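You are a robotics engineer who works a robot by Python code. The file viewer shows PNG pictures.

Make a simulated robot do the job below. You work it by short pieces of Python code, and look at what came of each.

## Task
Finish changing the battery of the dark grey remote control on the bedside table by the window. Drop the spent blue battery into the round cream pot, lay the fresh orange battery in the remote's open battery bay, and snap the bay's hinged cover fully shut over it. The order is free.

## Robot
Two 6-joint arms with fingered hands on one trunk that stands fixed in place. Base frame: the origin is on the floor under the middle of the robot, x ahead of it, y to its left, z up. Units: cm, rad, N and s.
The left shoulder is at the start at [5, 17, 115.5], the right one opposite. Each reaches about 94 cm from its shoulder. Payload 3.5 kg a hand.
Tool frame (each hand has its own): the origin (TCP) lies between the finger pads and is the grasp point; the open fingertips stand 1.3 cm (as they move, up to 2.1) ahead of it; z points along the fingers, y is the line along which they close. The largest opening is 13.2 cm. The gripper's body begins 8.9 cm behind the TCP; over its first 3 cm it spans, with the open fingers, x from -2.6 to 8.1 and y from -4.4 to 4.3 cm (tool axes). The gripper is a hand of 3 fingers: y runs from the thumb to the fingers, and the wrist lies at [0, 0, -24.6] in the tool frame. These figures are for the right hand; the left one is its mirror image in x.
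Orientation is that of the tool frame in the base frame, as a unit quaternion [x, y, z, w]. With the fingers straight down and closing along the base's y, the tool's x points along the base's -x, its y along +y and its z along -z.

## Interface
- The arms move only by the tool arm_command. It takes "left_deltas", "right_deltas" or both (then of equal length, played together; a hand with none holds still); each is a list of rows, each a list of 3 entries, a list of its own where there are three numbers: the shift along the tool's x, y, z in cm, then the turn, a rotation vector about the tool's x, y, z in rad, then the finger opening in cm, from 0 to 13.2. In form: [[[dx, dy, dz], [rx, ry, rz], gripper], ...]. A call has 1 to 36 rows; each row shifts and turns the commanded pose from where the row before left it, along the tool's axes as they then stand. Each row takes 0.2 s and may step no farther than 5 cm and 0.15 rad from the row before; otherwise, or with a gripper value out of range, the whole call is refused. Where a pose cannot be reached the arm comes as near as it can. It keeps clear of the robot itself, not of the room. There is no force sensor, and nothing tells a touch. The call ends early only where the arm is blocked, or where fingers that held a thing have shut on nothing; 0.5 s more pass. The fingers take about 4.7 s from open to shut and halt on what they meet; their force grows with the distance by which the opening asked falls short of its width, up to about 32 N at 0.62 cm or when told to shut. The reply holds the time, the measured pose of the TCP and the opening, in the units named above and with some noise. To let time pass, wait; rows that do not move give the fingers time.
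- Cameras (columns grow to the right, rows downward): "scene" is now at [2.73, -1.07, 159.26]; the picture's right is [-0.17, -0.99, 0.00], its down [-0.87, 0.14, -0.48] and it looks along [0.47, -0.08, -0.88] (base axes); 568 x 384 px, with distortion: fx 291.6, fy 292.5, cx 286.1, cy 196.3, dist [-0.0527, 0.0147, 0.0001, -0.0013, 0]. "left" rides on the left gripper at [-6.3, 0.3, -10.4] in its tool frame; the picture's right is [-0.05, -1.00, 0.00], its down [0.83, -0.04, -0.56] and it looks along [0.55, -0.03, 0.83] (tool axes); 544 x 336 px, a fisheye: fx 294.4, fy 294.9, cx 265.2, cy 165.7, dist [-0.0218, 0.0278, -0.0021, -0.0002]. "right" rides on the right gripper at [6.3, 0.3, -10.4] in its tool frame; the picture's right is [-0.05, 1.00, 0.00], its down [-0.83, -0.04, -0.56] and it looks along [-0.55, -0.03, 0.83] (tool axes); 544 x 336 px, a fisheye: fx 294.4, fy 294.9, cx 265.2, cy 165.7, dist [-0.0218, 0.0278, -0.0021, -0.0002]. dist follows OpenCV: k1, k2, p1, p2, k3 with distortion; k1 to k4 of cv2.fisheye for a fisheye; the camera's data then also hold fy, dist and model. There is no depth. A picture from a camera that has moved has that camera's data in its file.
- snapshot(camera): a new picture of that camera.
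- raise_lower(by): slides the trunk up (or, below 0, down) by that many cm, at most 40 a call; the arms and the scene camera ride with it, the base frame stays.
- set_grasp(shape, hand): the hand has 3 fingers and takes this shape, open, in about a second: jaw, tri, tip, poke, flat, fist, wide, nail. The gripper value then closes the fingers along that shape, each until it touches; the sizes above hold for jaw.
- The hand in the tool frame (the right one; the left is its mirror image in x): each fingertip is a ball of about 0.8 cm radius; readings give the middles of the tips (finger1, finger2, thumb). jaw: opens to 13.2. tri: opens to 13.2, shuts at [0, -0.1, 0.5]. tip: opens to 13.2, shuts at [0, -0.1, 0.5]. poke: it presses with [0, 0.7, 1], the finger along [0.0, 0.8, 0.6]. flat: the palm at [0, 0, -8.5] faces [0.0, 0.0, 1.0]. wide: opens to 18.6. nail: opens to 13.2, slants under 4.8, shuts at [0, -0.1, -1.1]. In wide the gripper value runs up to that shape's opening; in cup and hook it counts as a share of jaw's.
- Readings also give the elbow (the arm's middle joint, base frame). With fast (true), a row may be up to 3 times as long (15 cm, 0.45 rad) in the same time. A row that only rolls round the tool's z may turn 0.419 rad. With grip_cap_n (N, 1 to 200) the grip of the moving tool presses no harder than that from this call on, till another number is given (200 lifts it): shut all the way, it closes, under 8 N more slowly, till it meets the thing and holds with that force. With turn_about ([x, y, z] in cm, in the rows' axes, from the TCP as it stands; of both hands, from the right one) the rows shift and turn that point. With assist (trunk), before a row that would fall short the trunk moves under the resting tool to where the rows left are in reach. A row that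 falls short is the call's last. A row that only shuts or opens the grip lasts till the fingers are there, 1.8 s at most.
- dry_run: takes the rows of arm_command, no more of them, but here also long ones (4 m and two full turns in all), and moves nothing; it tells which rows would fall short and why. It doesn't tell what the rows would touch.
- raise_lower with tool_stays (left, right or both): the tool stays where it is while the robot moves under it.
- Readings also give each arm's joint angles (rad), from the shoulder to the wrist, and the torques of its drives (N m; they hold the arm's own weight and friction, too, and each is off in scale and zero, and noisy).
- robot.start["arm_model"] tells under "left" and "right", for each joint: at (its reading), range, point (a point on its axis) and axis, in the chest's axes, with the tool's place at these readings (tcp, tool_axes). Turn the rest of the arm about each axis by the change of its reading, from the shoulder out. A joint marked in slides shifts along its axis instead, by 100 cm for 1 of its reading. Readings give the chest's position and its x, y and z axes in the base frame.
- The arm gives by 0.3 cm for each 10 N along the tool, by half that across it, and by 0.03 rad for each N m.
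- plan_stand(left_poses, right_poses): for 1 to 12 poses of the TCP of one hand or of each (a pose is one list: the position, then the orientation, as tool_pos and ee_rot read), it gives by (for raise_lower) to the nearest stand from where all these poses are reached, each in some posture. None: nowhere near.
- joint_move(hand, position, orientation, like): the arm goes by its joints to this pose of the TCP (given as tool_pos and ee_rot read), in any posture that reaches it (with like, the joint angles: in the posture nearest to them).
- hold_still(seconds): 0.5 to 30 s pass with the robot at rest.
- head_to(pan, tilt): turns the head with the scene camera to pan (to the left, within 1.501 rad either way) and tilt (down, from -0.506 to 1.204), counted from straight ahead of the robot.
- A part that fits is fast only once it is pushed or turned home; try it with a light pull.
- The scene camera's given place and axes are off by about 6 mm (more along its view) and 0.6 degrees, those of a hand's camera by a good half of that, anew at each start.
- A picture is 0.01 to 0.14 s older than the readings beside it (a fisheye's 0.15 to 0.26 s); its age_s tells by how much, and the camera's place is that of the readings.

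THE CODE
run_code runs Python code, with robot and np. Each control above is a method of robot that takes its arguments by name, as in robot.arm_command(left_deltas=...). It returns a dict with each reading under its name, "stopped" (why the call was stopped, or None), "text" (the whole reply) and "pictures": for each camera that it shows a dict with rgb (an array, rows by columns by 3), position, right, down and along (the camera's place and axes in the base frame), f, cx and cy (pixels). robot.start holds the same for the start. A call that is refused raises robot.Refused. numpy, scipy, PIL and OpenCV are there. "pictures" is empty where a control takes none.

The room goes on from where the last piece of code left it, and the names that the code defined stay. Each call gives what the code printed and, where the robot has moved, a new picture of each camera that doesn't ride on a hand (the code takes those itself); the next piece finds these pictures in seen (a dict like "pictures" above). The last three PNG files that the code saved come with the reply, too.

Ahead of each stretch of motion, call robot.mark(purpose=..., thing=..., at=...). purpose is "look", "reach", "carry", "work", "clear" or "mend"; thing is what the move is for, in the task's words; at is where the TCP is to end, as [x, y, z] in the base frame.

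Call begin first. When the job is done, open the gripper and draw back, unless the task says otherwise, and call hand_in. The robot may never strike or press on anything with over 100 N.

Request:
begin()

```text
The code runs in /workdir/runs/start0.
time_s: 0.0
left_tool_pos: [53.87, 39.85, 105.32]
left_ee_rot: [-0.001, 1.0, 0.0, -0.001]
left_finger_gap: 13.21
left_shape: jaw
left_fingertips: [[-1.16, 7.41, 0.55], [1.14, 7.36, 0.5], [0.0, -7.52, 0.38]]
left_joint angles: [0.438, 1.834, 0.0, 0.138, 0.0, -1.833, 1.133]
left_joint torques: [-0.21, 13.15, -0.31, 6.8, 0.03, 0.04, -0.01]
left_elbow: [45.23, 35.65, 127.73]
right_tool_pos: [66.02, -11.06, 103.14]
right_ee_rot: [0.0, 1.0, 0.0, 0.001]
right_finger_gap: 13.17
right_shape: jaw
right_fingertips: [[1.22, 7.4, 0.45], [-1.24, 7.39, 0.51], [-0.02, -7.43, 0.37]]
right_joint angles: [-0.096, 1.768, 0.0, 0.204, 0.0, -1.768, -1.475]
right_joint torques: [-0.82, 14.31, 0.19, 6.46, -0.02, 0.18, -0.05]
right_elbow: [56.2, -12.12, 125.79]
trunk travel left (down, up): [-64.0, 7.0]
chest position: [0.16, 0.04, 115.48]
chest axes: [[1.0, 0.0, -0.0002], [0.0, 1.0, -0.0003], [0.0002, 0.0003, 1.0]]
head pan, tilt: [-0.166, 1.07]
at 0 s; pictures: scene
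```

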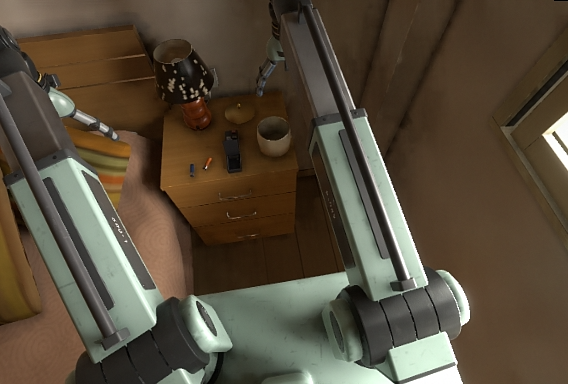

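```python
from PIL import Image
import cv2, json
print(robot.start.keys())
p=robot.start['pictures']['scene']
print({k:v for k,v in p.items() if k!='rgb'})
im=Image.fromarray(p['rgb'])
im.crop((140,70,320,220)).resize((1260,1050),Image.BICUBIC).save('a.png')
print(robot.start['arm_model'])
for c in ['left','right']:
    r=robot.snapshot(camera=c)
    q=r['pictures'][c]
    print({k:v for k,v in q.items() if k!='rgb'})
    Image.fromarray(q['rgb']).resize((1088,672),Image.BICUBIC).save(c+'.png')
print([m for m in dir(robot) if not m.startswith('_')])
```

```text
dict_keys(['stopped', 'text', 'time_s', 'left_tool_pos', 'left_ee_rot', 'left_finger_gap', 'left_shape', 'left_fingertips', 'left_joint angles', 'left_joint torques', 'left_elbow', 'right_tool_pos', 'right_ee_rot', 'right_finger_gap', 'right_shape', 'right_fingertips', 'right_joint angles', 'right_joint torques', 'right_elbow', 'trunk travel left (down, up)', 'chest position', 'chest axes', 'head pan, tilt', 'pictures', 'arm_model'])
{'position': array([  2.73,  -1.07, 159.26]), 'right': array([-1.650e-01, -9.863e-01,  4.000e-04]), 'down': array([-0.8653,  0.1446, -0.4799]), 'along': array([ 0.4733, -0.0795, -0.8773]), 'f': 291.6, 'cx': 286.1, 'cy': 196.3, 'fy': 292.5, 'dist': array([-0.0527,  0.0147,  0.0001, -0.0013,  0.    ]), 'model': 'radial', 'age_s': 0.033}
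{'left': {'at': [0.43738, 1.83399, 0.00017, 0.13806, -0.00017, -1.83329, 1.13307], 'range': [[-1.8675, 1.8675], [0.66323, 2.40855], [0.0, 0.0], [0.0, 0.27925], [-2.86234, 2.86234], [-2.00713, 2.00713], [-3.00197, 3.00197]], 'point': [[4.98, 16.97, -12.92], [4.97, 16.96, 0.08], [31.21, 29.23, 7.89], [45.03, 35.69, 12.0], [45.03, 35.69, 12.0], [53.78, 39.78, 14.61], [53.78, 39.79, 8.11]], 'axis': [[-0.0002, -0.0003, 1.0], [0.4236, -0.9058, -0.0002], [0.0, 0.0, 0.0], [0.8746, 0.409, 0.2604], [-0.8746, -0.409, -0.2604], [0.4237, -0.9058, -0.0005], [-0.0006, -0.0008, 1.0]], 'slides': [False, False, False, True, False, False, False], 'tcp': [53.79, 39.8, -10.03], 'tool_axes': [[-1.0, 0.0002, -0.0006], [0.0002, 1.0, 0.0008], [0.0006, 0.0008, -1.0]]}, 'right': {'at': [-0.09582, 1.76837, 0.0, 0.2049, 0.0, -1.76837, -1.47498], 'range': [[-1.8675, 1.8675], [0.66323, 2.40855], [0.0, 0.0], [0.0, 0.27925], [-2.86234, 2.86234], [-2.00713, 2.00713], [-3.00197, 3.00197]], 'point': [[4.98, -17.03, -12.93], [4.97, -17.04, 0.07], [34.25, -14.22, 5.96], [56.2, -12.12, 10.38], [56.2, -12.12, 10.38], [65.96, -11.18, 12.35], [65.96, -11.18, 5.85]], 'axis': [[0.0002, 0.0003, -1.0], [0.0957, -0.9954, -0.0003], [0.0, 0.0, 0.0], [0.976, 0.0938, 0.1966], [0.976, 0.0938, 0.1966], [0.0957, -0.9954, -0.0003], [0.0002, 0.0003, -1.0]], 'slides': [False, False, False, True, False, False, False], 'tcp': [65.96, -11.17, -12.29], 'tool_axes': [[-1.0, 0.0001, -0.0002], [0.0001, 1.0, 0.0003], [0.0002, 0.0003, -1.0]]}}
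{'position': array([ 60.1 ,  40.2 , 115.78]), 'right': array([ 5.290e-02, -9.986e-01, -3.000e-04]), 'down': array([-0.8301, -0.0441,  0.5558]), 'along': array([-0.5551, -0.0291, -0.8313]), 'f': 294.4, 'cx': 265.2, 'cy': 165.7, 'fy': 294.9, 'dist': array([-0.0218,  0.0278, -0.0021, -0.0002]), 'model': 'fisheye', 'age_s': 0.203}
{'position': array([ 59.74, -10.8 , 113.59]), 'right': array([5.310e-02, 9.985e-01, 1.000e-04]), 'down': array([ 0.8304, -0.0441,  0.5555]), 'along': array([ 0.5547, -0.0294, -0.8316]), 'f': 294.4, 'cx': 265.2, 'cy': 165.7, 'fy': 294.9, 'dist': array([-0.0218,  0.0278, -0.0021, -0.0002]), 'model': 'fisheye', 'age_s': 0.224}
['Refused', 'start']
at 0 s; pictures: a.png, left.png, right.png
```

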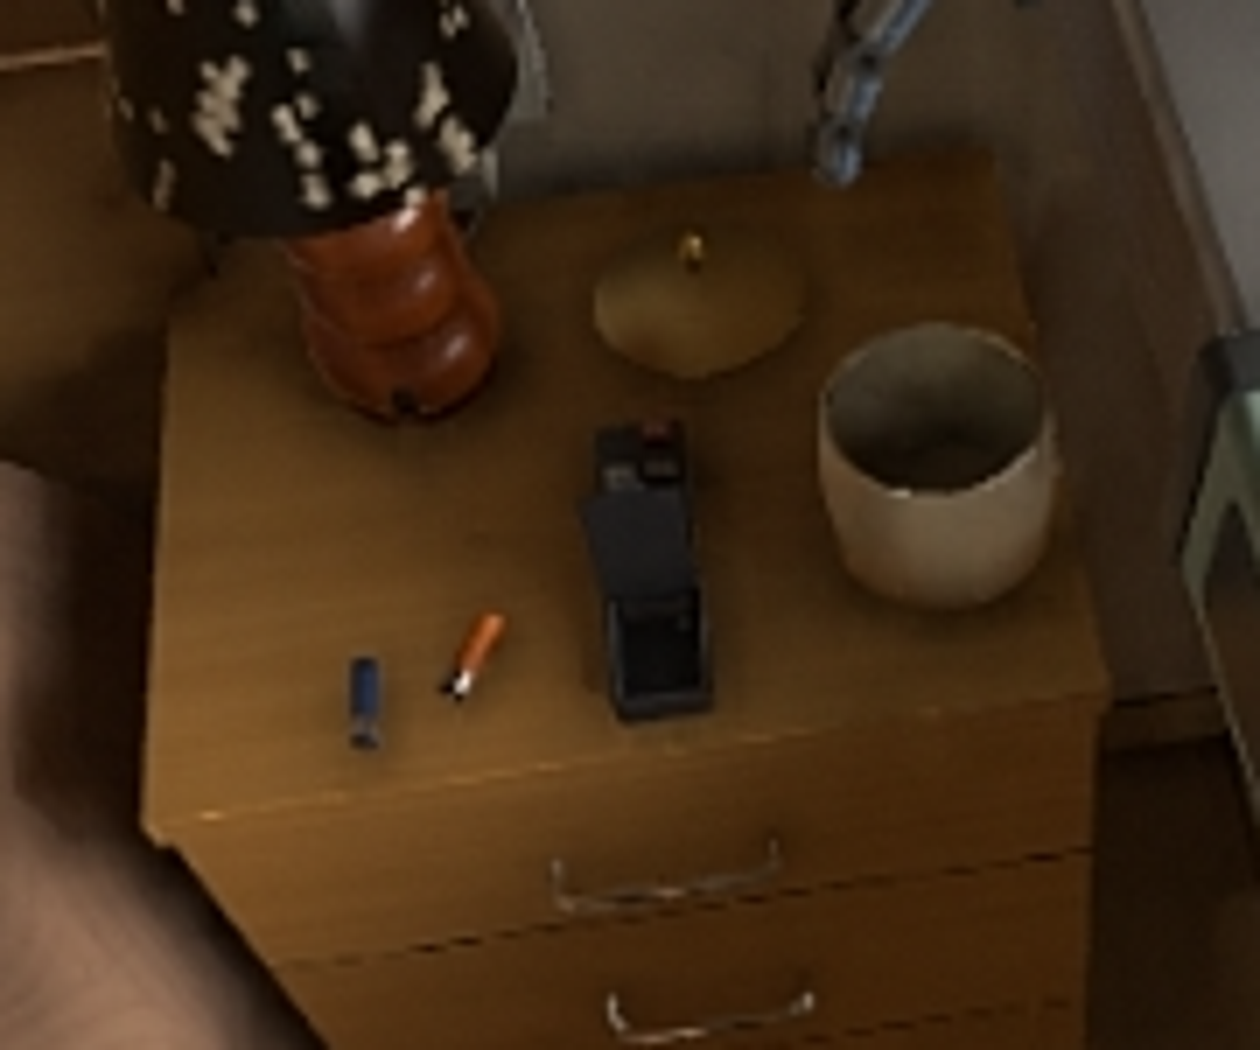

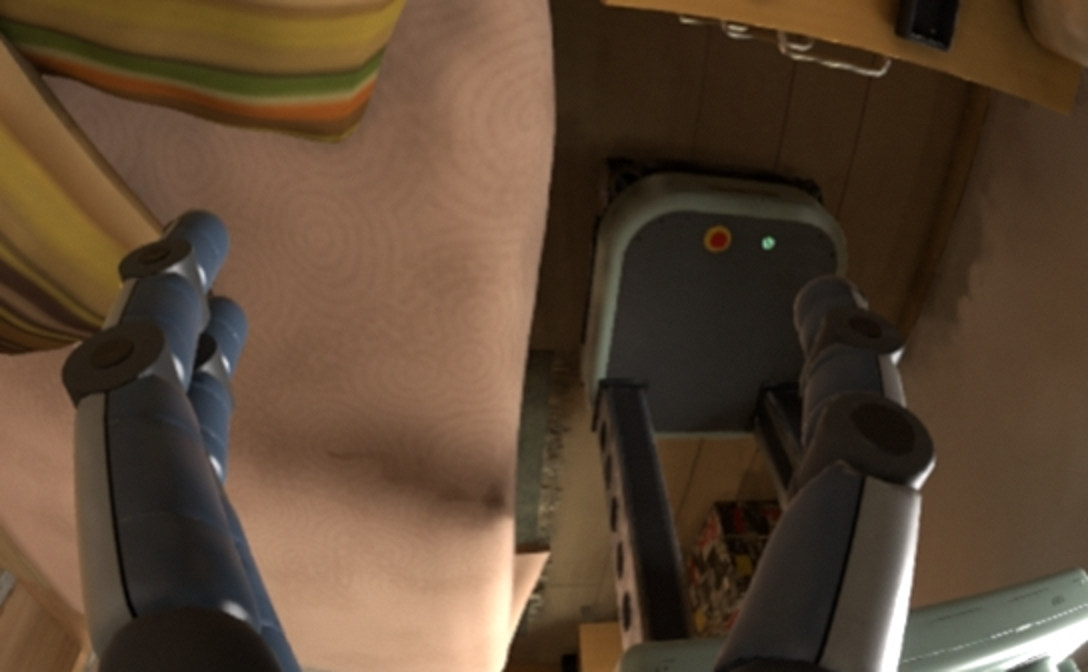

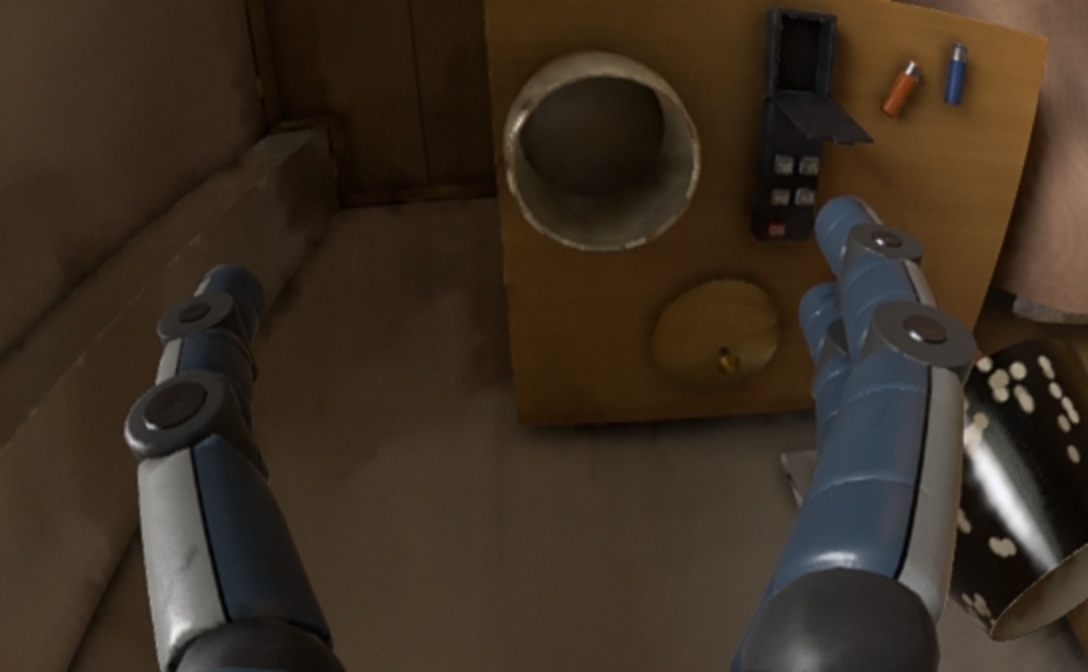

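```python
from scipy.spatial.transform import Rotation as R
def K(p): return np.array([[p['f'],0,p['cx']],[0,p['fy'],p['cy']],[0,0,1.]])
def axes(p): return np.array([p['right'],p['down'],p['along']],float)
def ray(p,u,v):
    pt=np.array([[[u,v]]],float)
    if p['model']=='fisheye': n=cv2.fisheye.undistortPoints(pt,K(p),np.array(p['dist'],float))[0,0]
    else: n=cv2.undistortPoints(pt,K(p),np.array(p['dist'],float))[0,0]
    d=axes(p).T@np.array([n[0],n[1],1]); return np.array(p['position'],float),d/np.linalg.norm(d)
def proj(p,X):
    X=np.atleast_2d(np.array(X,float)); c=(X-p['position'])@axes(p).T
    if p['model']=='fisheye': o,_=cv2.fisheye.projectPoints(c[None],np.zeros(3),np.zeros(3),K(p),np.array(p['dist'],float))
    else: o,_=cv2.projectPoints(c,np.zeros(3),np.zeros(3),K(p),np.array(p['dist'],float))
    return o.reshape(-1,2)
def onz(p,u,v,z):
    o,d=ray(p,u,v); return o+d*(z-o[2])/d[2]
def tri(*obs):
    A=np.zeros((3,3));b=np.zeros(3);rs=[ray(*o) for o in obs]
    for o,d in rs:
        M=np.eye(3)-np.outer(d,d);A+=M;b+=M@o
    X=np.linalg.solve(A,b)
    return X,[round(float(np.linalg.norm(np.cross(X-o,d))),2) for o,d in rs]
def snap(c): return robot.snapshot(camera=c)['pictures'][c]
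def avg(c,n=6):
    ps=[snap(c) for _ in range(n)]
    p=dict(ps[-1]); p['rgb']=np.mean([q['rgb'].astype(float) for q in ps],0)
    for k in ['position','right','down','along']: p[k]=np.mean([q[k] for q in ps],0)
    return p
from PIL import ImageDraw
def crop(p,box,s,name,gamma=0.7,pts=None,step=10):
    a=(np.clip(np.array(p['rgb'],float)/255,0,1)**gamma*255).astype(np.uint8)
    x0,y0,x1,y1=box
    im=Image.fromarray(a).crop(box).resize(((x1-x0)*s,(y1-y0)*s),Image.BICUBIC)
    d=ImageDraw.Draw(im)
    for x in range(-(-x0//step)*step,x1,step):
        X=(x-x0+.5)*s; d.line([X,0,X,8],fill='yellow'); d.text((X+2,8),str(x),fill='yellow')
    for y in range(-(-y0//step)*step,y1,step):
        Y=(y-y0+.5)*s; d.line([0,Y,8,Y],fill='yellow'); d.text((10,Y-5),str(y),fill='yellow')
    if pts is not None:
        for u,v in pts:
            X=(u-x0+.5)*s;Y=(v-y0+.5)*s; d.ellipse([X-2,Y-2,X+2,Y+2],fill='lime')
    im.save(name)
S0=avg('scene');R0=avg('right');L0=avg('left')
crop(S0,(175,115,265,190),12,'a.png')
crop(R0,(370,0,500,130),8,'b.png')
crop(L0,(430,0,544,70),10,'c.png')
```

```text
at 0 s; pictures: a.png, b.png, c.png
```

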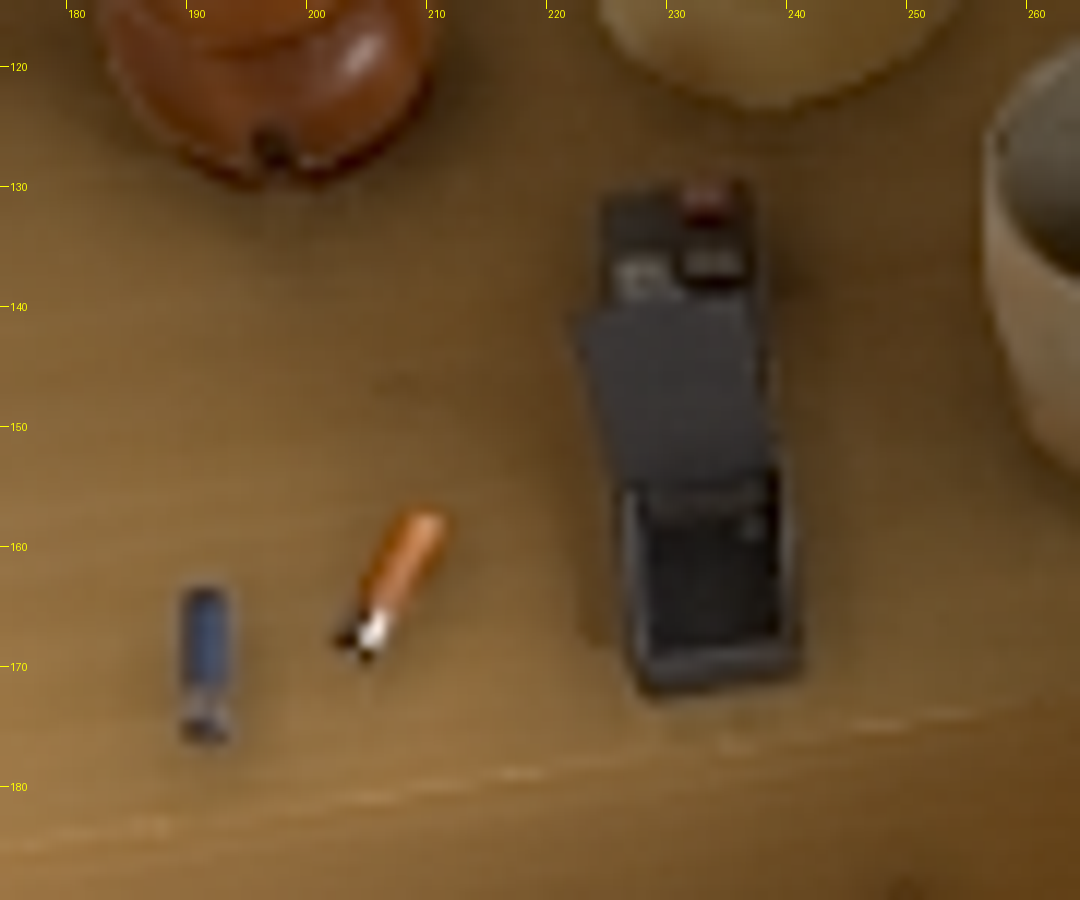

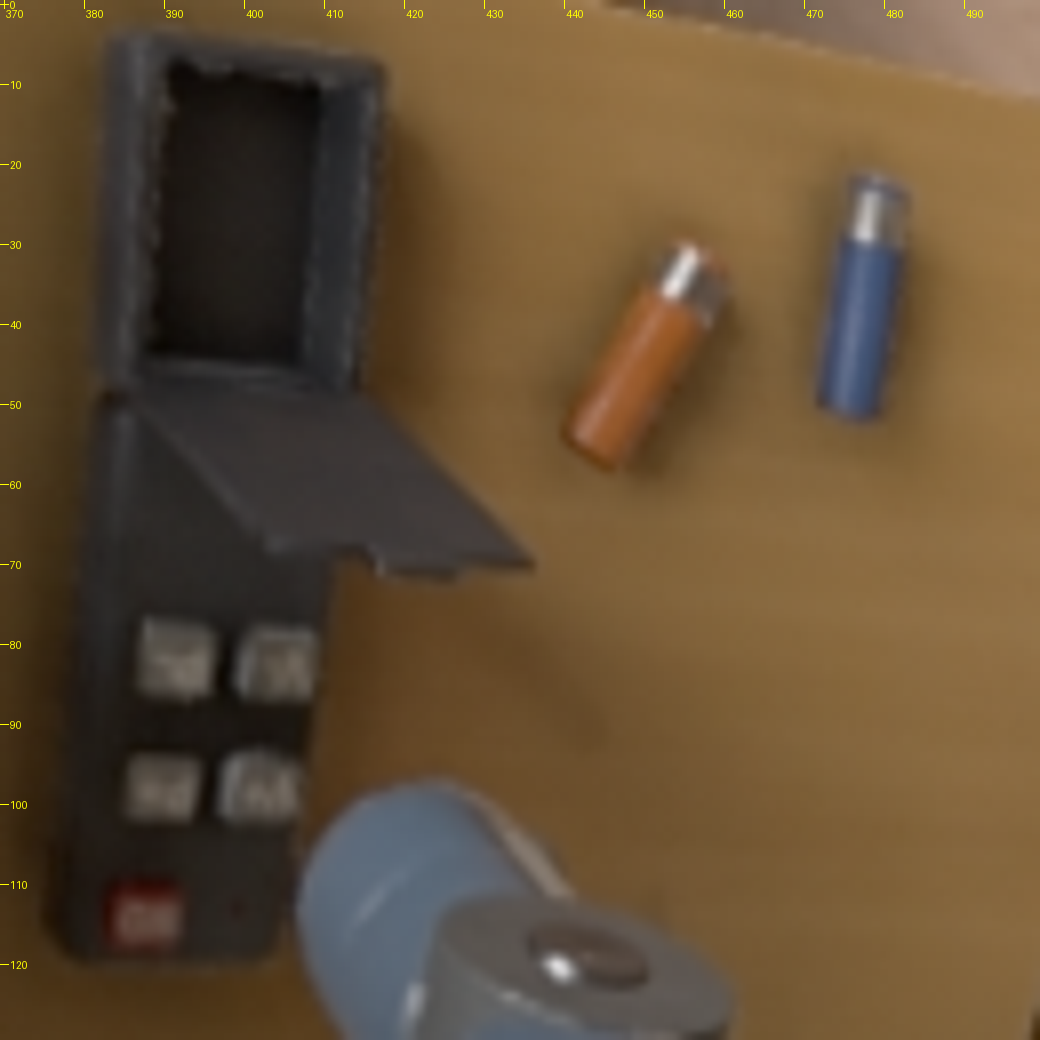

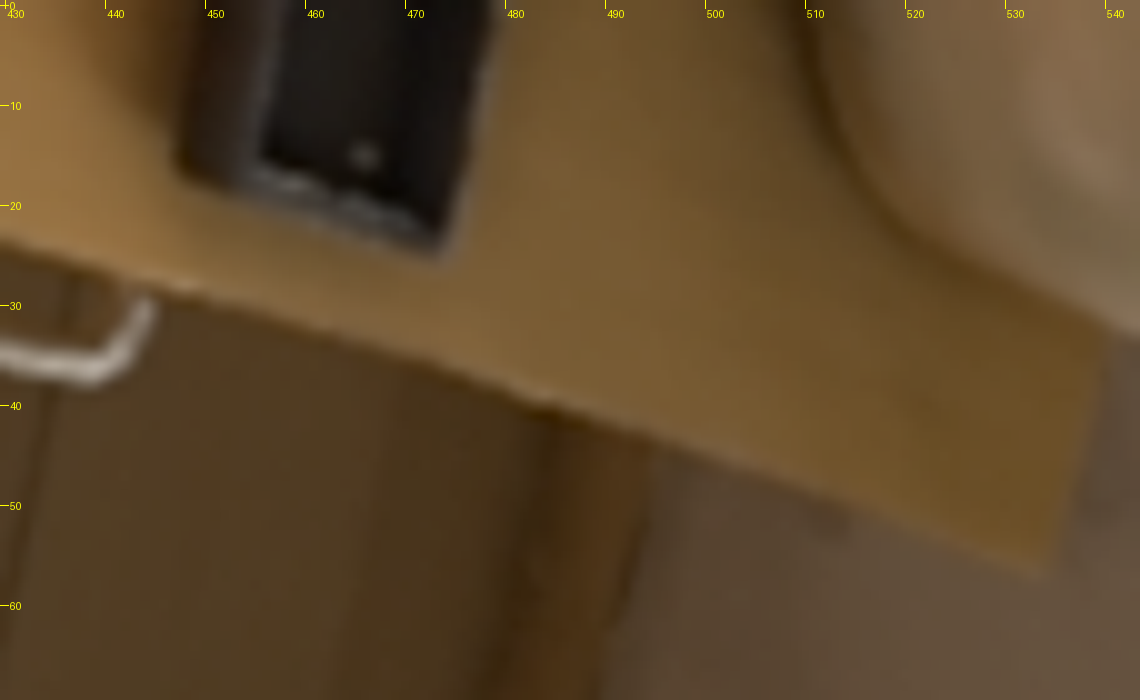

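```python
np.set_printoptions(precision=2,suppress=True)
print('blue c',tri((S0,191.5,169.7),(R0,477.5,36.7)))
print('orange c',tri((S0,207.3,162.7),(R0,450.2,43.8)))
print('table FR corner',tri((S0,298,169),(L0,534,57.3)))
print('table FL corner',tri((S0,160.5,187.5),(R0,523.5,19)))
print('table BR corner',tri((S0,281.5,91),(R0,259.5,212)))
print('bay near right top',tri((S0,241,168),(R0,385.5,3.5),(L0,474.3,25.8)))
print('bay near right top',tri((R0,385.5,3.5),(L0,474.3,25.8)))
print('bay near left top',tri((S0,227,169.8),(R0,417.5,7.5),(L0,452.7,18.5)))
print('bay near left top',tri((R0,417.5,7.5),(L0,452.7,18.5)))
print('cover top L',tri((S0,222,140.8),(R0,436.5,70)))
print('cover top R',tri((S0,236.5,139),(R0,403,68)))
print('hinge L',tri((S0,226,155),(R0,414,49)))
print('hinge R',tri((S0,239.5,153),(R0,385,48)))
print('red',tri((S0,233.2,131),(R0,388,114)))
print('knob',tri((S0,238.5,104.5),(R0,364,181)))
crop(S0,(140,30,320,200),6,'a.png',step=20)
crop(R0,(230,0,544,336),3,'b.png',step=20)
```

```text
blue c (array([64.  , 21.91, 74.58]), [0.33, 0.33])
orange c (array([65.65, 16.22, 75.18]), [0.29, 0.29])
table FR corner (array([ 59.88, -14.8 ,  71.22]), [0.69, 0.69])
table FL corner (array([59.31, 32.99, 73.5 ]), [0.2, 0.2])
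table BR corner (array([ 84.82, -13.01,  86.24]), [0.18, 0.18])
bay near right top (array([61.34,  5.49, 73.97]), [1.11, 0.53, 0.83])
bay near right top (array([60.95,  5.75, 73.06]), [0.11, 0.11])
bay near left top (array([61.37, 10.39, 74.16]), [1.05, 0.51, 0.78])
bay near left top (array([60.99, 10.73, 73.35]), [0.11, 0.11])
cover top L (array([67.94,  9.43, 82.88]), [0.33, 0.33])
cover top R (array([67.87,  4.61, 83.03]), [0.25, 0.25])
hinge L (array([66.75,  9.27, 76.63]), [0.32, 0.32])
hinge R (array([66.76,  4.61, 76.91]), [0.17, 0.17])
red (array([76.08,  5.83, 77.89]), [0.35, 0.35])
knob (array([85.6 ,  2.6 , 80.85]), [0.56, 0.56])
at 0 s; pictures: a.png, b.png
```

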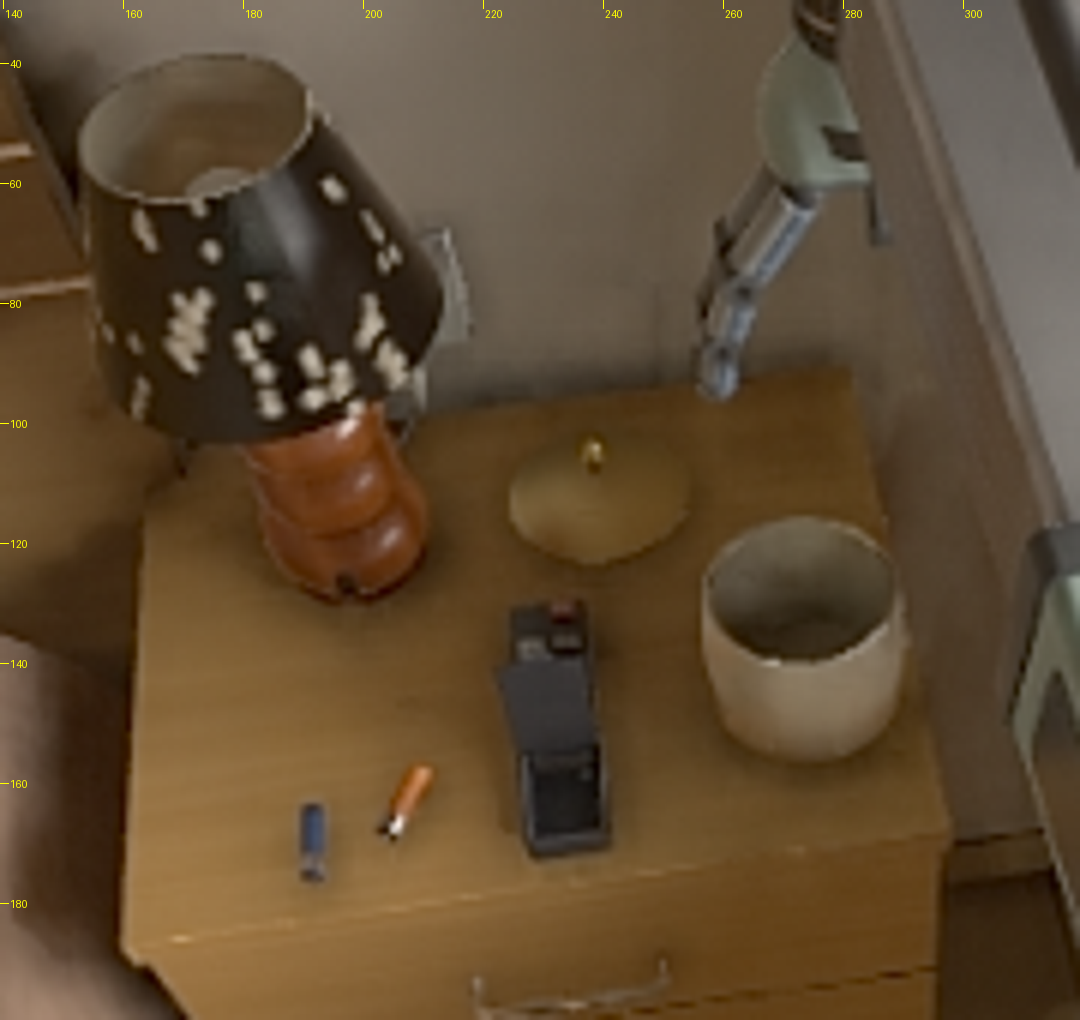

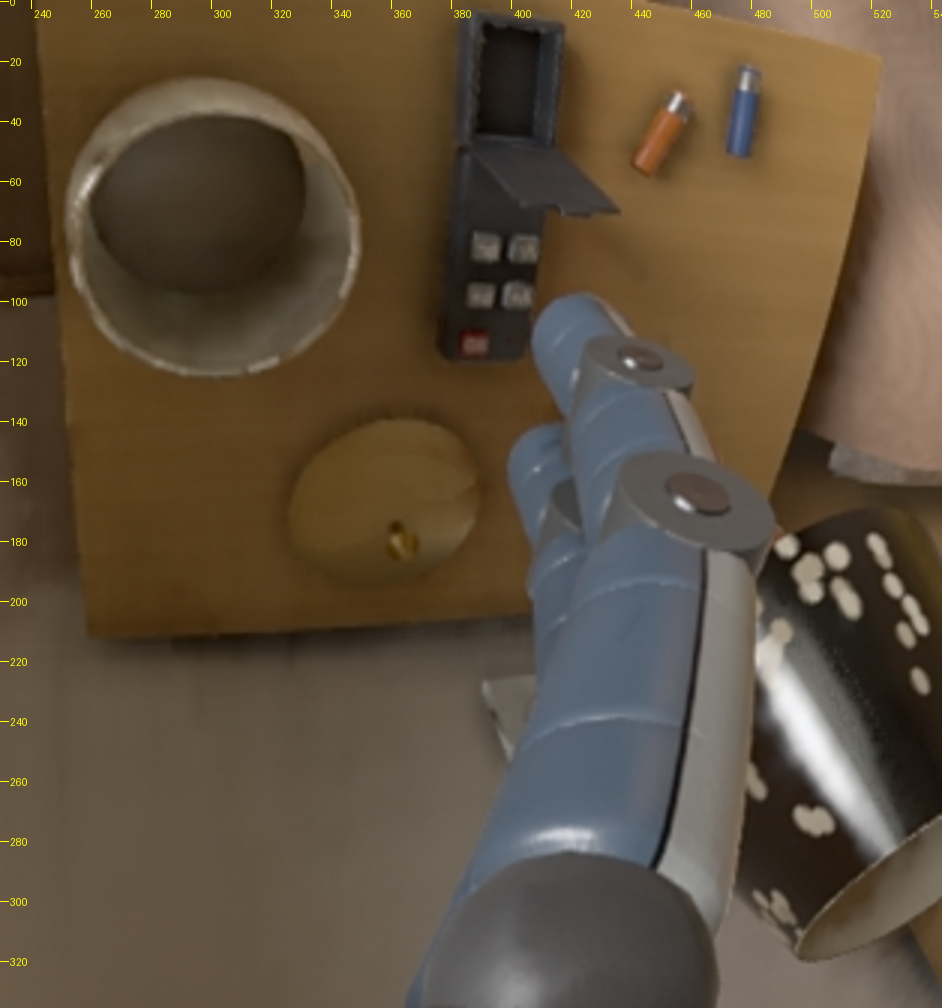

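```python
st=robot.snapshot(camera='scene')
def T(st,h): return np.array(st[h+'_tool_pos'],float),R.from_quat(st[h+'_ee_rot'])
def tips(st,h):
    p,r=T(st,h); return p+r.apply(np.array(st[h+'_fingertips']))
print(st.keys())
st=robot.start
al=np.vstack([tips(st,'left'),tips(st,'right')])
print(proj(S0,al)); print(proj(R0,al[3:])); print(proj(L0,al[:3]))
crop(S0,(90,70,310,200),6,'a.png',pts=proj(S0,al))
crop(R0,(60,80,480,200),3,'b.png',pts=proj(R0,al[3:]),step=20)
crop(L0,(50,80,470,200),3,'c.png',pts=proj(L0,al[:3]),step=20)
```

```text
dict_keys(['stopped', 'text', 'taken', 'pictures'])
[[ 53.44 146.23]
 [ 51.38 153.63]
 [114.47 140.79]
 [257.85  97.46]
 [256.86  91.43]
 [310.05  87.99]]
[[429.47 117.46]
 [418.22 162.52]
 [111.68 156.5 ]]
[[103.57 116.8 ]
 [113.76 160.19]
 [422.21 154.88]]
at 0 s; pictures: a.png, b.png, c.png
```

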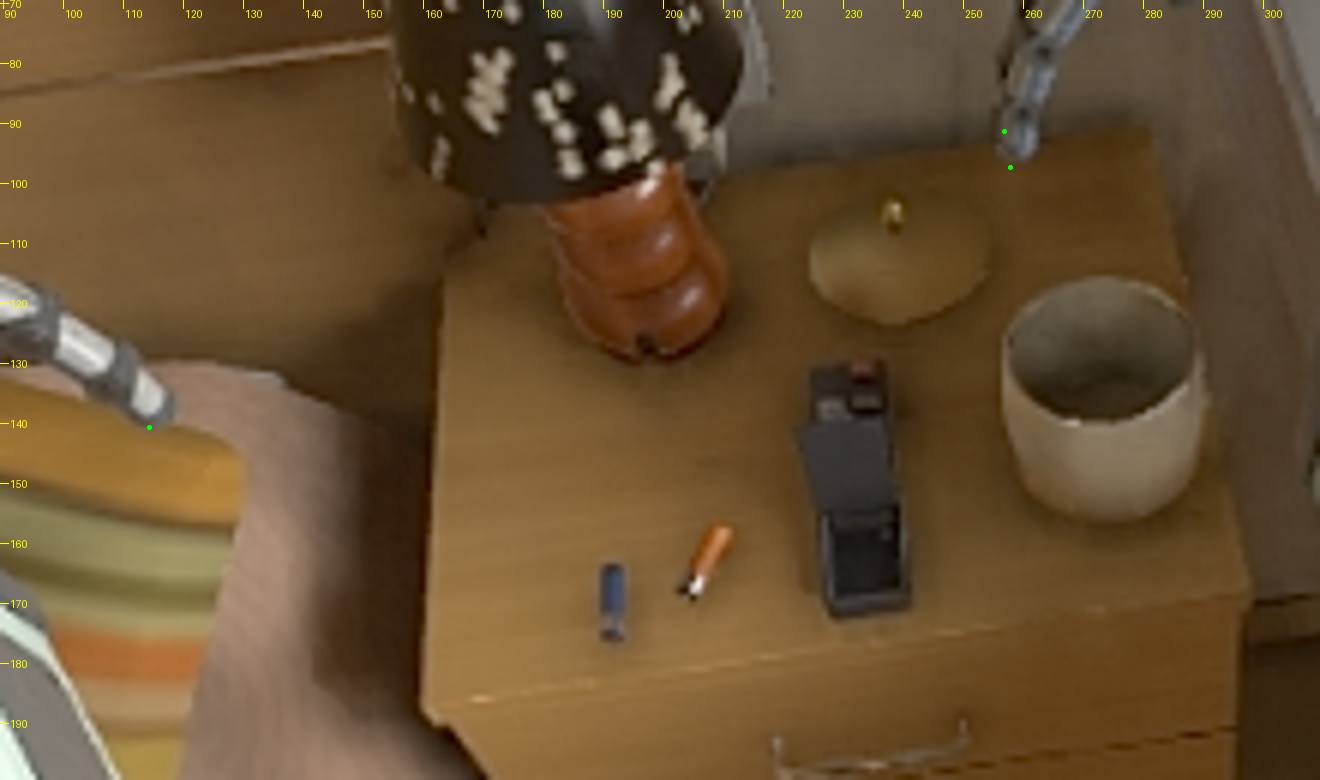

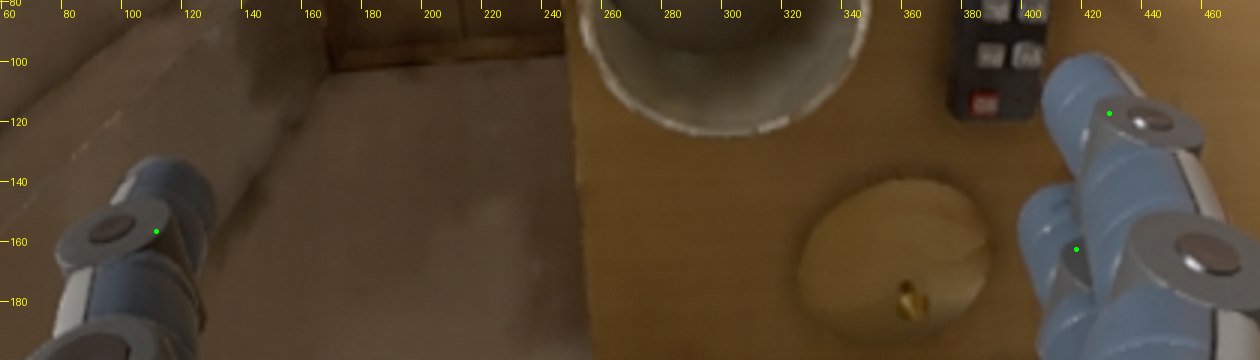

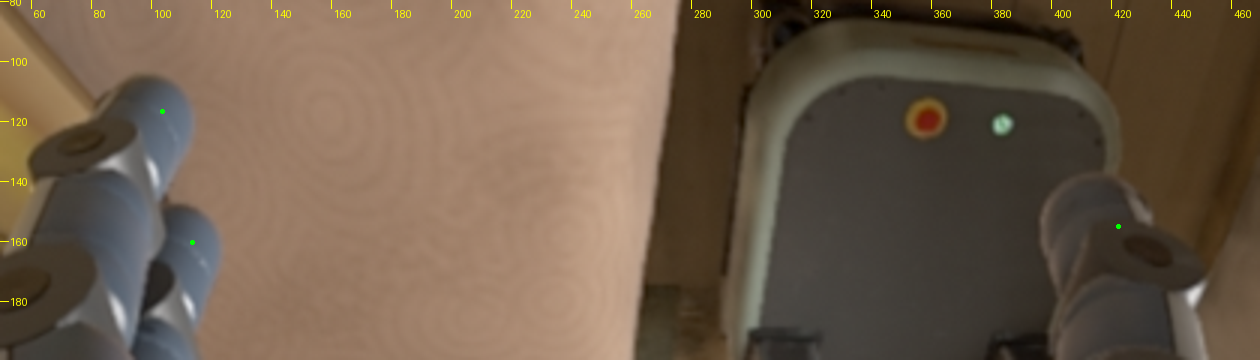

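```python
from scipy.optimize import least_squares
def corr(p,c):
    q=dict(p); A=axes(p)
    q['position']=np.array(p['position'])+A.T@c[:3]
    B=R.from_rotvec(c[3:]).as_matrix().T@A
    q['right'],q['down'],q['along']=B
    return q
views={'S0':(S0,0),'R0':(R0,1),'L0':(L0,2)}
pts={
'blue':([64,22,72],{'S0':(191.5,169.7),'R0':(477.5,36.7)},0.7),
'orange':([65,17,72],{'S0':(207.3,162.7),'R0':(450.2,43.8)},0.7),
'FR':([60,-14,72],{'S0':(297.7,167.5),'L0':(534,57.3)},0),
'FL':([60,33,72],{'S0':(159.7,187),'R0':(523.5,19)},0),
'BR':([95,-14,72],{'S0':(281.3,90.7),'R0':(259,212)},0),
'bnr':([61,5,74],{'S0':(241,168),'R0':(385.5,3.5),'L0':(474.3,25.8)},None),
'bnl':([61,10,74],{'S0':(227,169.8),'R0':(417.5,7.5),'L0':(452.7,18.5)},None),
'ctl':([68,10,80],{'S0':(222,140.8),'R0':(436.5,70)},None),
'ctr':([68,5,80],{'S0':(236.5,139),'R0':(403,68)},None),
'hl':([68,10,74],{'S0':(226,155),'R0':(414,49)},None),
'hr':([68,5,74],{'S0':(239.5,153),'R0':(385,48)},None),
'red':([78,5,74],{'S0':(233.2,131),'R0':(388,114)},None),
'knob':([88,3,76],{'S0':(238.5,104.5),'R0':(364,181)},None),
}
fixed=[('S0',al[2],(115.0,137.3),1.),('S0',al[3],(259.3,92.8),1.),
('R0',al[3],(424,114.5),2.5),('R0',al[4],(415,157),2.5),('R0',al[5],(113,150.5),2.5),
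('L0',al[0],(98,120.5),2.5),('L0',al[1],(108,162.5),2.5),('L0',al[2],(414.5,155.5),2.5)]
def BA(views,pts,fixed,verbose=True):
    names=list(pts)
    def un(x): return x[:18].reshape(3,6),x[18],x[19:].reshape(-1,3)
    sig=np.array([[.4,.4,.7,.007,.007,.007]]+[[.22,.22,.35,.004,.004,.004]]*2)
    def res(x):
        C,zt,P=un(x); r=list((C/sig).ravel())
        V={k:corr(p,C[i]) for k,(p,i) in views.items()}
        for n,X in zip(names,P):
            for k,uv in pts[n][1].items(): r+=list((proj(V[k],X)[0]-uv)/0.6)
            if pts[n][2] is not None: r.append((X[2]-zt-pts[n][2])/0.05)
        for k,X,uv,s in fixed: r+=list((proj(V[k],X)[0]-uv)/s)
        return np.array(r)
    x0=np.r_[np.zeros(18),72,np.array([pts[n][0] for n in names],float).ravel()]
    s=least_squares(res,x0,x_scale=np.r_[sig.ravel(),np.ones(len(x0)-18)])
    C,zt,P=un(s.x); cov=np.linalg.inv(s.jac.T@s.jac); sd=np.sqrt(np.diag(cov))
    if verbose:
        print('cost',s.cost,len(s.fun)-len(x0)); print(C[:,:3],np.degrees(C[:,3:])); print('zt',zt,sd[18])
        for n,X,e in zip(names,P,sd[19:].reshape(-1,3)): print(n,X,e)
    return C,zt,dict(zip(names,P))
C,zt,P=BA(views,pts,fixed)
Sc,Rc,Lc=corr(S0,C[0]),corr(R0,C[1]),corr(L0,C[2])
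def circ(obs,x0):
    def res(x):
        return [np.linalg.norm(onz(p,u,v,x[2])[:2]-x[:2])-x[3] for p,u,v in obs]
    s=least_squares(res,x0); return s.x,np.abs(s.fun).max()
print('pot',circ([(Sc,257,128),(Sc,289,126),(Sc,273,115.8),(Sc,272,139.8),(Rc,252.5,80),(Rc,349,80),(Rc,301,124.5),(Rc,301,37)],[69,-7,82,6]))
print('shade top',circ([(Sc,153,54),(Sc,191.5,47),(Sc,175,38.5),(Sc,169,63),(Rc,496,316),(Rc,520,287),(Rc,543,272),(Rc,520,317)],[85,22,105,6]))
for z in (88,92,96): print('shade low',z,[onz(Sc,*uv,z) for uv in [(178,103),(213,78),(157,88)]],onz(Rc,520,169,z))
for n,a,b in [('blue',(479.6,21.5),(475.4,52)),('orange',(457,31),(443,56.5))]:
    A,B=onz(Rc,*a,zt+.7),onz(Rc,*b,zt+.7); print(n,A,B,np.linalg.norm(A-B),np.degrees(np.arctan2(*(B-A)[1::-1])))
```

```text
cost 8.179710499832305 37
[[-0.    0.19  0.48]
 [ 0.11  0.2  -0.18]
 [ 0.3  -0.07 -0.09]] [[-0.58 -0.38 -0.03]
 [-0.18 -0.13  0.03]
 [-0.07  0.17  0.24]]
zt 72.03846812953701 0.2937690368205291
blue [64.25 23.29 72.74] [0.18 0.22 0.3 ]
orange [66.13 17.76 72.75] [0.17 0.2  0.3 ]
FR [ 59.38 -13.98  72.03] [0.2  0.27 0.29]
FL [59.44 34.57 72.04] [0.19 0.28 0.3 ]
BR [ 98.56 -14.11  72.04] [0.37 0.2  0.3 ]
bnr [61.07  5.64 73.76] [0.13 0.13 0.24]
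bnl [61.11 10.56 74.  ] [0.13 0.13 0.23]
ctl [68.52 10.63 80.82] [0.17 0.24 0.38]
ctr [68.6   5.72 80.65] [0.18 0.21 0.41]
hl [67.3  10.45 74.19] [0.18 0.23 0.44]
hr [67.44  5.7  74.22] [0.18 0.21 0.47]
red [77.61  7.14 74.67] [0.32 0.26 0.57]
knob [88.6   3.92 76.77] [0.63 0.3  0.76]
pot (array([70.1 , -7.2 , 82.24,  5.39]), np.float64(0.14363919139265846))
shade top (array([ 85.9 ,  19.74, 104.04,   6.18]), np.float64(0.8586435222900661))
shade low 88 [array([81.18, 23.36, 88.  ]), array([91.44, 11.17, 88.  ]), array([89.93, 30.88, 88.  ])] [79.74 25.23 88.  ]
shade low 92 [array([76.75, 21.97, 92.  ]), array([86.43, 10.48, 92.  ]), array([85.  , 29.07, 92.  ])] [76.65 19.67 92.  ]
shade low 96 [array([72.31, 20.59, 96.  ]), array([81.42,  9.79, 96.  ]), array([80.07, 27.26, 96.  ])] [73.57 14.11 96.  ]
blue [61.69 23.3  72.74] [66.89 23.35 72.74] 5.200406642490313 0.46987392407491374
orange [63.89 18.84 72.74] [68.32 16.73 72.74] 4.906849106551774 -25.493715528664353
at 0 s; pictures: none, as the robot has not moved
```

```python
for uv in [(170,103),(165,65),(135,64),(125,5)]: print('R floor',onz(Rc,*uv,0))
for uv in [(493,48),(460,150),(480,50)]: print('L floor',onz(Lc,*uv,0))
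for uv in [(300,172),(310,170)]: print('S floor',onz(Sc,*uv,0))
def down(yaw):  # fingers down; yaw 0 = start orientation
    return R.from_euler('z',yaw)*R.from_quat([0,1,0,0])
def rows_from(p0,r0,path):
    rows=[];p=np.array(p0,float);r=r0
    for q,s,g in path:
        q=np.array(q,float)
        rows.append([[float(v) for v in r.inv().apply(q-p)],[float(v) for v in (r.inv()*s).as_rotvec()],float(g)])
        p,r=q,s
    return rows
def ease(n,a=0.25):
    t=(np.arange(n)+.5)/n; v=np.minimum(1,np.minimum(t,1-t)/a+0.1); s=np.cumsum(v); return s/s[-1]
pL,rL=T(st,'left');pR,rR=T(st,'right')
goal=np.array([64.27,23.3,79.0])
n=28
pathL=[(pL+(goal-pL)*np.array([min(1,s*1.1),min(1,s*1.1),s]),down(-np.pi*s),max(3.2,13.2-0.5*(i+1))) for i,s in enumerate(ease(n,0.2))]
rowsL=rows_from(pL,rL,pathL)
print(max(np.linalg.norm(r[1]) for r in rowsL))
print(robot.dry_run(left_deltas=rowsL)['text'])
q=list(down(np.pi).as_quat())
print(robot.plan_stand(left_poses=[[64.3,23.3,72.3]+q,[70,-7,84]+q,[64.2,8.1,72.8]+q,[66.1,17.8,72.3]+list(down(np.pi-0.445).as_quat())],right_poses=[[48,-18,103,0,1,0,0]])['text'])
```

```text
R floor [101.83 -53.95   0.  ]
R floor [ 84.88 -53.02   0.  ]
R floor [ 82.47 -66.38   0.  ]
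R floor [ 57.01 -66.17   0.  ]
L floor [ 55.17 -69.44   0.  ]
L floor [ -2.03 -69.29  -0.  ]
L floor [ 52.27 -61.29   0.  ]
S floor [102.63 -25.66   0.  ]
S floor [103.07 -32.34   0.  ]
0.1338882713858666
every row is in reach
left fingertips at the last pose, as now bent (base frame): [[63.0, 15.9, 78.7], [65.4, 15.9, 78.7], [64.3, 30.8, 78.8]]
by: None
at 0 s; pictures: scene
```

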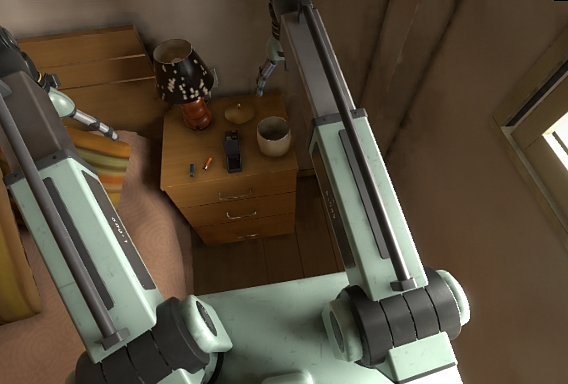

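```python
for ps in [[64.3,23.3,72.3]+q,[70,-7,84]+q,[69,-6,84]+q,[68.5,-6,84]+q,[64.2,8.1,72.8]+q,[66.1,17.8,72.3]+list(down(np.pi-0.445).as_quat())]:
    print(ps[:3],robot.plan_stand(left_poses=[[float(v) for v in ps]])['text'])
for ps in [[48,-18,103,0,1,0,0],[50,-20,103,0,1,0,0],[52,-22,103,0,1,0,0],[58,-28,103,0,1,0,0]]:
    print(ps[:3],robot.plan_stand(right_poses=[ps])['text'])
path=[(goal,down(-np.pi/2),3),(goal,down(-np.pi),3),([64.3,23.3,72.3],down(-np.pi),3),([64.3,23.3,86],down(-np.pi),3),([70,-7,86],down(-np.pi),3),([70,-7,80],down(-np.pi),3)]
print(robot.dry_run(left_deltas=rows_from(pL,rL,path))['text'])
```

```text
[64.3, 23.3, 72.3] by: -20.0
[70, -7, 84] by: None
[69, -6, 84] by: None
[68.5, -6, 84] by: None
[64.2, 8.1, 72.8] by: -10.0
[66.1, 17.8, 72.3] by: -20.0
[48, -18, 103] by: 0.0
[50, -20, 103] by: 0.0
[52, -22, 103] by: 0.0
[58, -28, 103] by: 0.0
left hand would fall short: row 5, 6 (row 5: the arm would meet the other arm; short by 7.1 cm and 0.0 rad; no clear posture reaches the last pose from here; it does with the tool turned by [0.0, -0.524, 0.0] rad about the base axes; with assist the robot looks for a place from which the rows are in reach)
left fingertips at the last pose, as now bent (base frame): [[68.7, -14.4, 79.6], [71.1, -14.4, 79.6], [69.9, 0.5, 79.7]]
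at 0 s; pictures: scene
```

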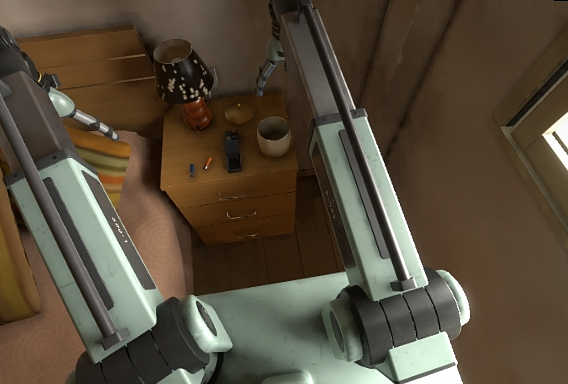

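```python
robot.mark(purpose='reach',thing='spent blue battery',at=[64.3,23.3,72.5])
r=robot.set_grasp(shape='nail',hand='left'); print(r['text'])
st=robot.arm_command(left_deltas=rowsL); print(st['text'])
cmdL=(pathL[-1][0],pathL[-1][1])
L1=avg('left');R1=avg('right');S1=avg('scene');st1=st
crop(L1,(0,0,544,336),2,'a.png',pts=proj(corr(L1,C[2]),np.vstack([tips(st,'left'),P['blue'],P['orange']])),step=20)
crop(R1,(370,0,544,130),6,'b.png',pts=proj(corr(R1,C[1]),tips(st,'left')))
```

```text
time_s: 0.9
left_tool_pos: [53.9, 39.89, 105.32]
left_ee_rot: [-0.001, 1.0, 0.0, -0.001]
left_finger_gap: 13.21
left_shape: nail
left_fingertips: [[-1.16, 7.41, 0.55], [1.14, 7.36, 0.5], [0.0, -7.52, 0.38]]
left_joint angles: [0.438, 1.834, 0.0, 0.138, 0.0, -1.834, 1.133]
left_joint torques: [-0.09, 13.07, -0.26, 6.41, 0.02, 0.04, -0.01]
left_elbow: [44.99, 35.78, 127.44]
right_tool_pos: [66.04, -11.03, 103.16]
right_ee_rot: [0.0, 1.0, 0.0, 0.001]
right_finger_gap: 13.17
right_shape: jaw
right_fingertips: [[1.22, 7.4, 0.45], [-1.24, 7.39, 0.51], [-0.02, -7.43, 0.37]]
right_joint angles: [-0.096, 1.768, 0.0, 0.206, 0.0, -1.77, -1.475]
right_joint torques: [0.11, 14.21, 0.08, 5.68, 0.02, 0.01, -0.06]
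right_elbow: [56.27, -11.98, 125.86]
trunk travel left (down, up): [-64.0, 7.0]
chest position: [0.16, 0.04, 115.48]
chest axes: [[1.0, 0.0, -0.0002], [0.0, 1.0, -0.0003], [0.0002, 0.0003, 1.0]]
head pan, tilt: [-0.166, 1.07]
time_s: 7.6
left_tool_pos: [64.27, 23.49, 79.19]
left_ee_rot: [1.0, 0.0, 0.002, 0.0]
left_finger_gap: 2.96
left_shape: nail
left_fingertips: [[-1.24, 2.38, -1.06], [1.19, 2.33, -1.05], [0.01, -2.51, -1.25]]
left_joint angles: [0.108, 1.379, 0.0, 0.185, 0.0, -1.375, -1.677]
left_joint torques: [0.32, 14.77, -0.28, -4.93, 0.01, -0.07, -0.03]
left_elbow: [54.23, 22.42, 105.84]
right_tool_pos: [66.05, -11.05, 103.15]
right_ee_rot: [0.0, 1.0, 0.0, 0.001]
right_finger_gap: 13.17
right_shape: jaw
right_fingertips: [[1.22, 7.4, 0.45], [-1.24, 7.39, 0.51], [-0.02, -7.43, 0.37]]
right_joint angles: [-0.096, 1.768, 0.0, 0.206, 0.0, -1.768, -1.475]
right_joint torques: [-0.18, 14.42, 0.06, 5.71, -0.1, 0.11, 0.01]
right_elbow: [56.27, -11.98, 125.86]
left joints allow a turn about the tool's z of: [1.222, -4.538]
trunk travel left (down, up): [-64.0, 7.0]
chest position: [0.17, 0.02, 115.48]
chest axes: [[1.0, 0.0, -0.0003], [0.0, 1.0, -0.0001], [0.0003, 0.0001, 1.0]]
head pan, tilt: [-0.166, 1.07]
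at 8 s; pictures: scene, a.png, b.png
```

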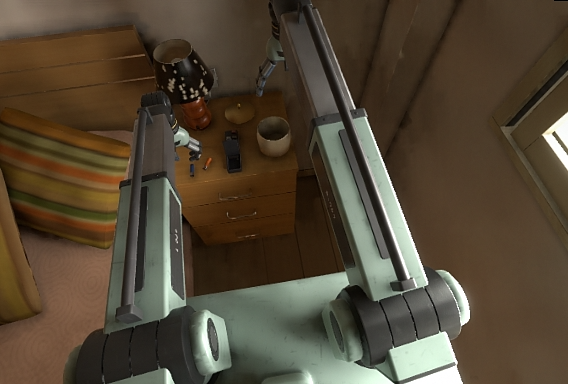

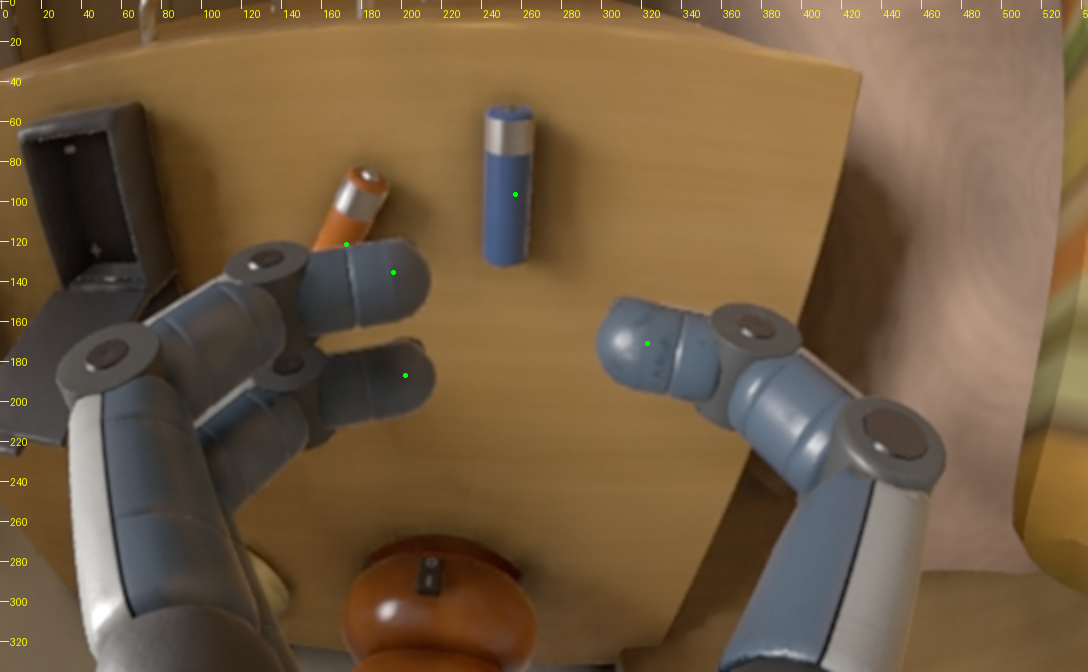

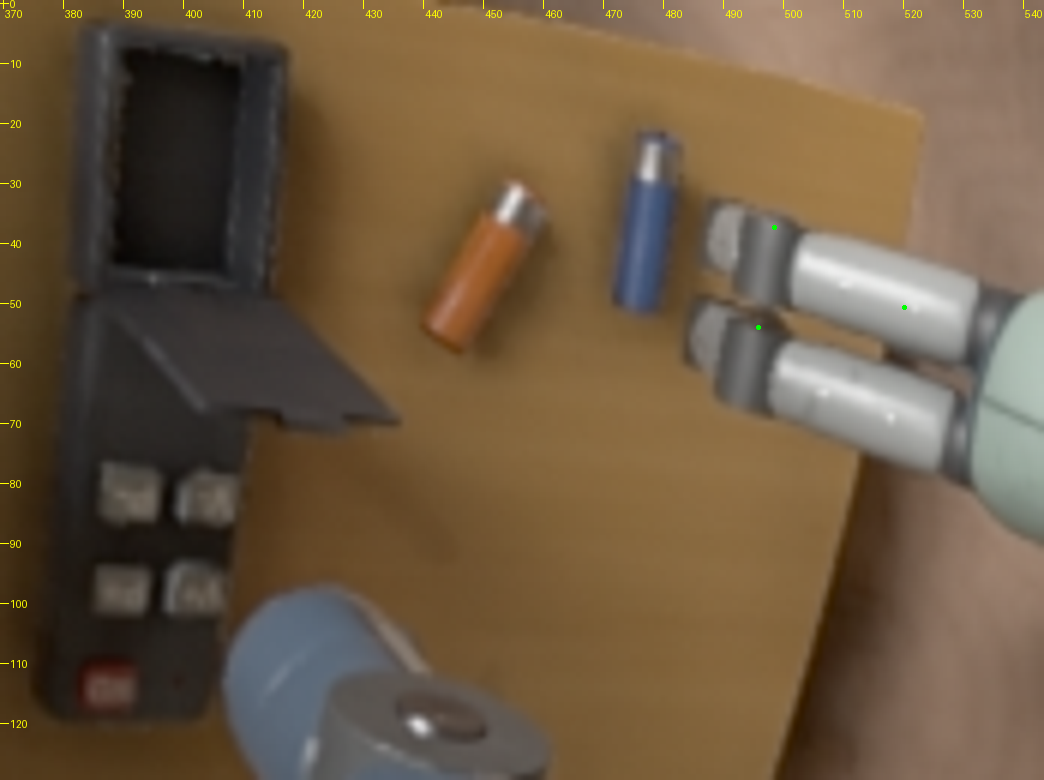

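```python
L1=avg('left',12)
crop(L1,(0,40,110,160),9,'a.png',gamma=0.5)
crop(L1,(140,40,340,220),5,'b.png')
crop(L1,(0,130,110,240),8,'c.png',gamma=0.5)
```

```text
at 8 s; pictures: a.png, b.png, c.png
```

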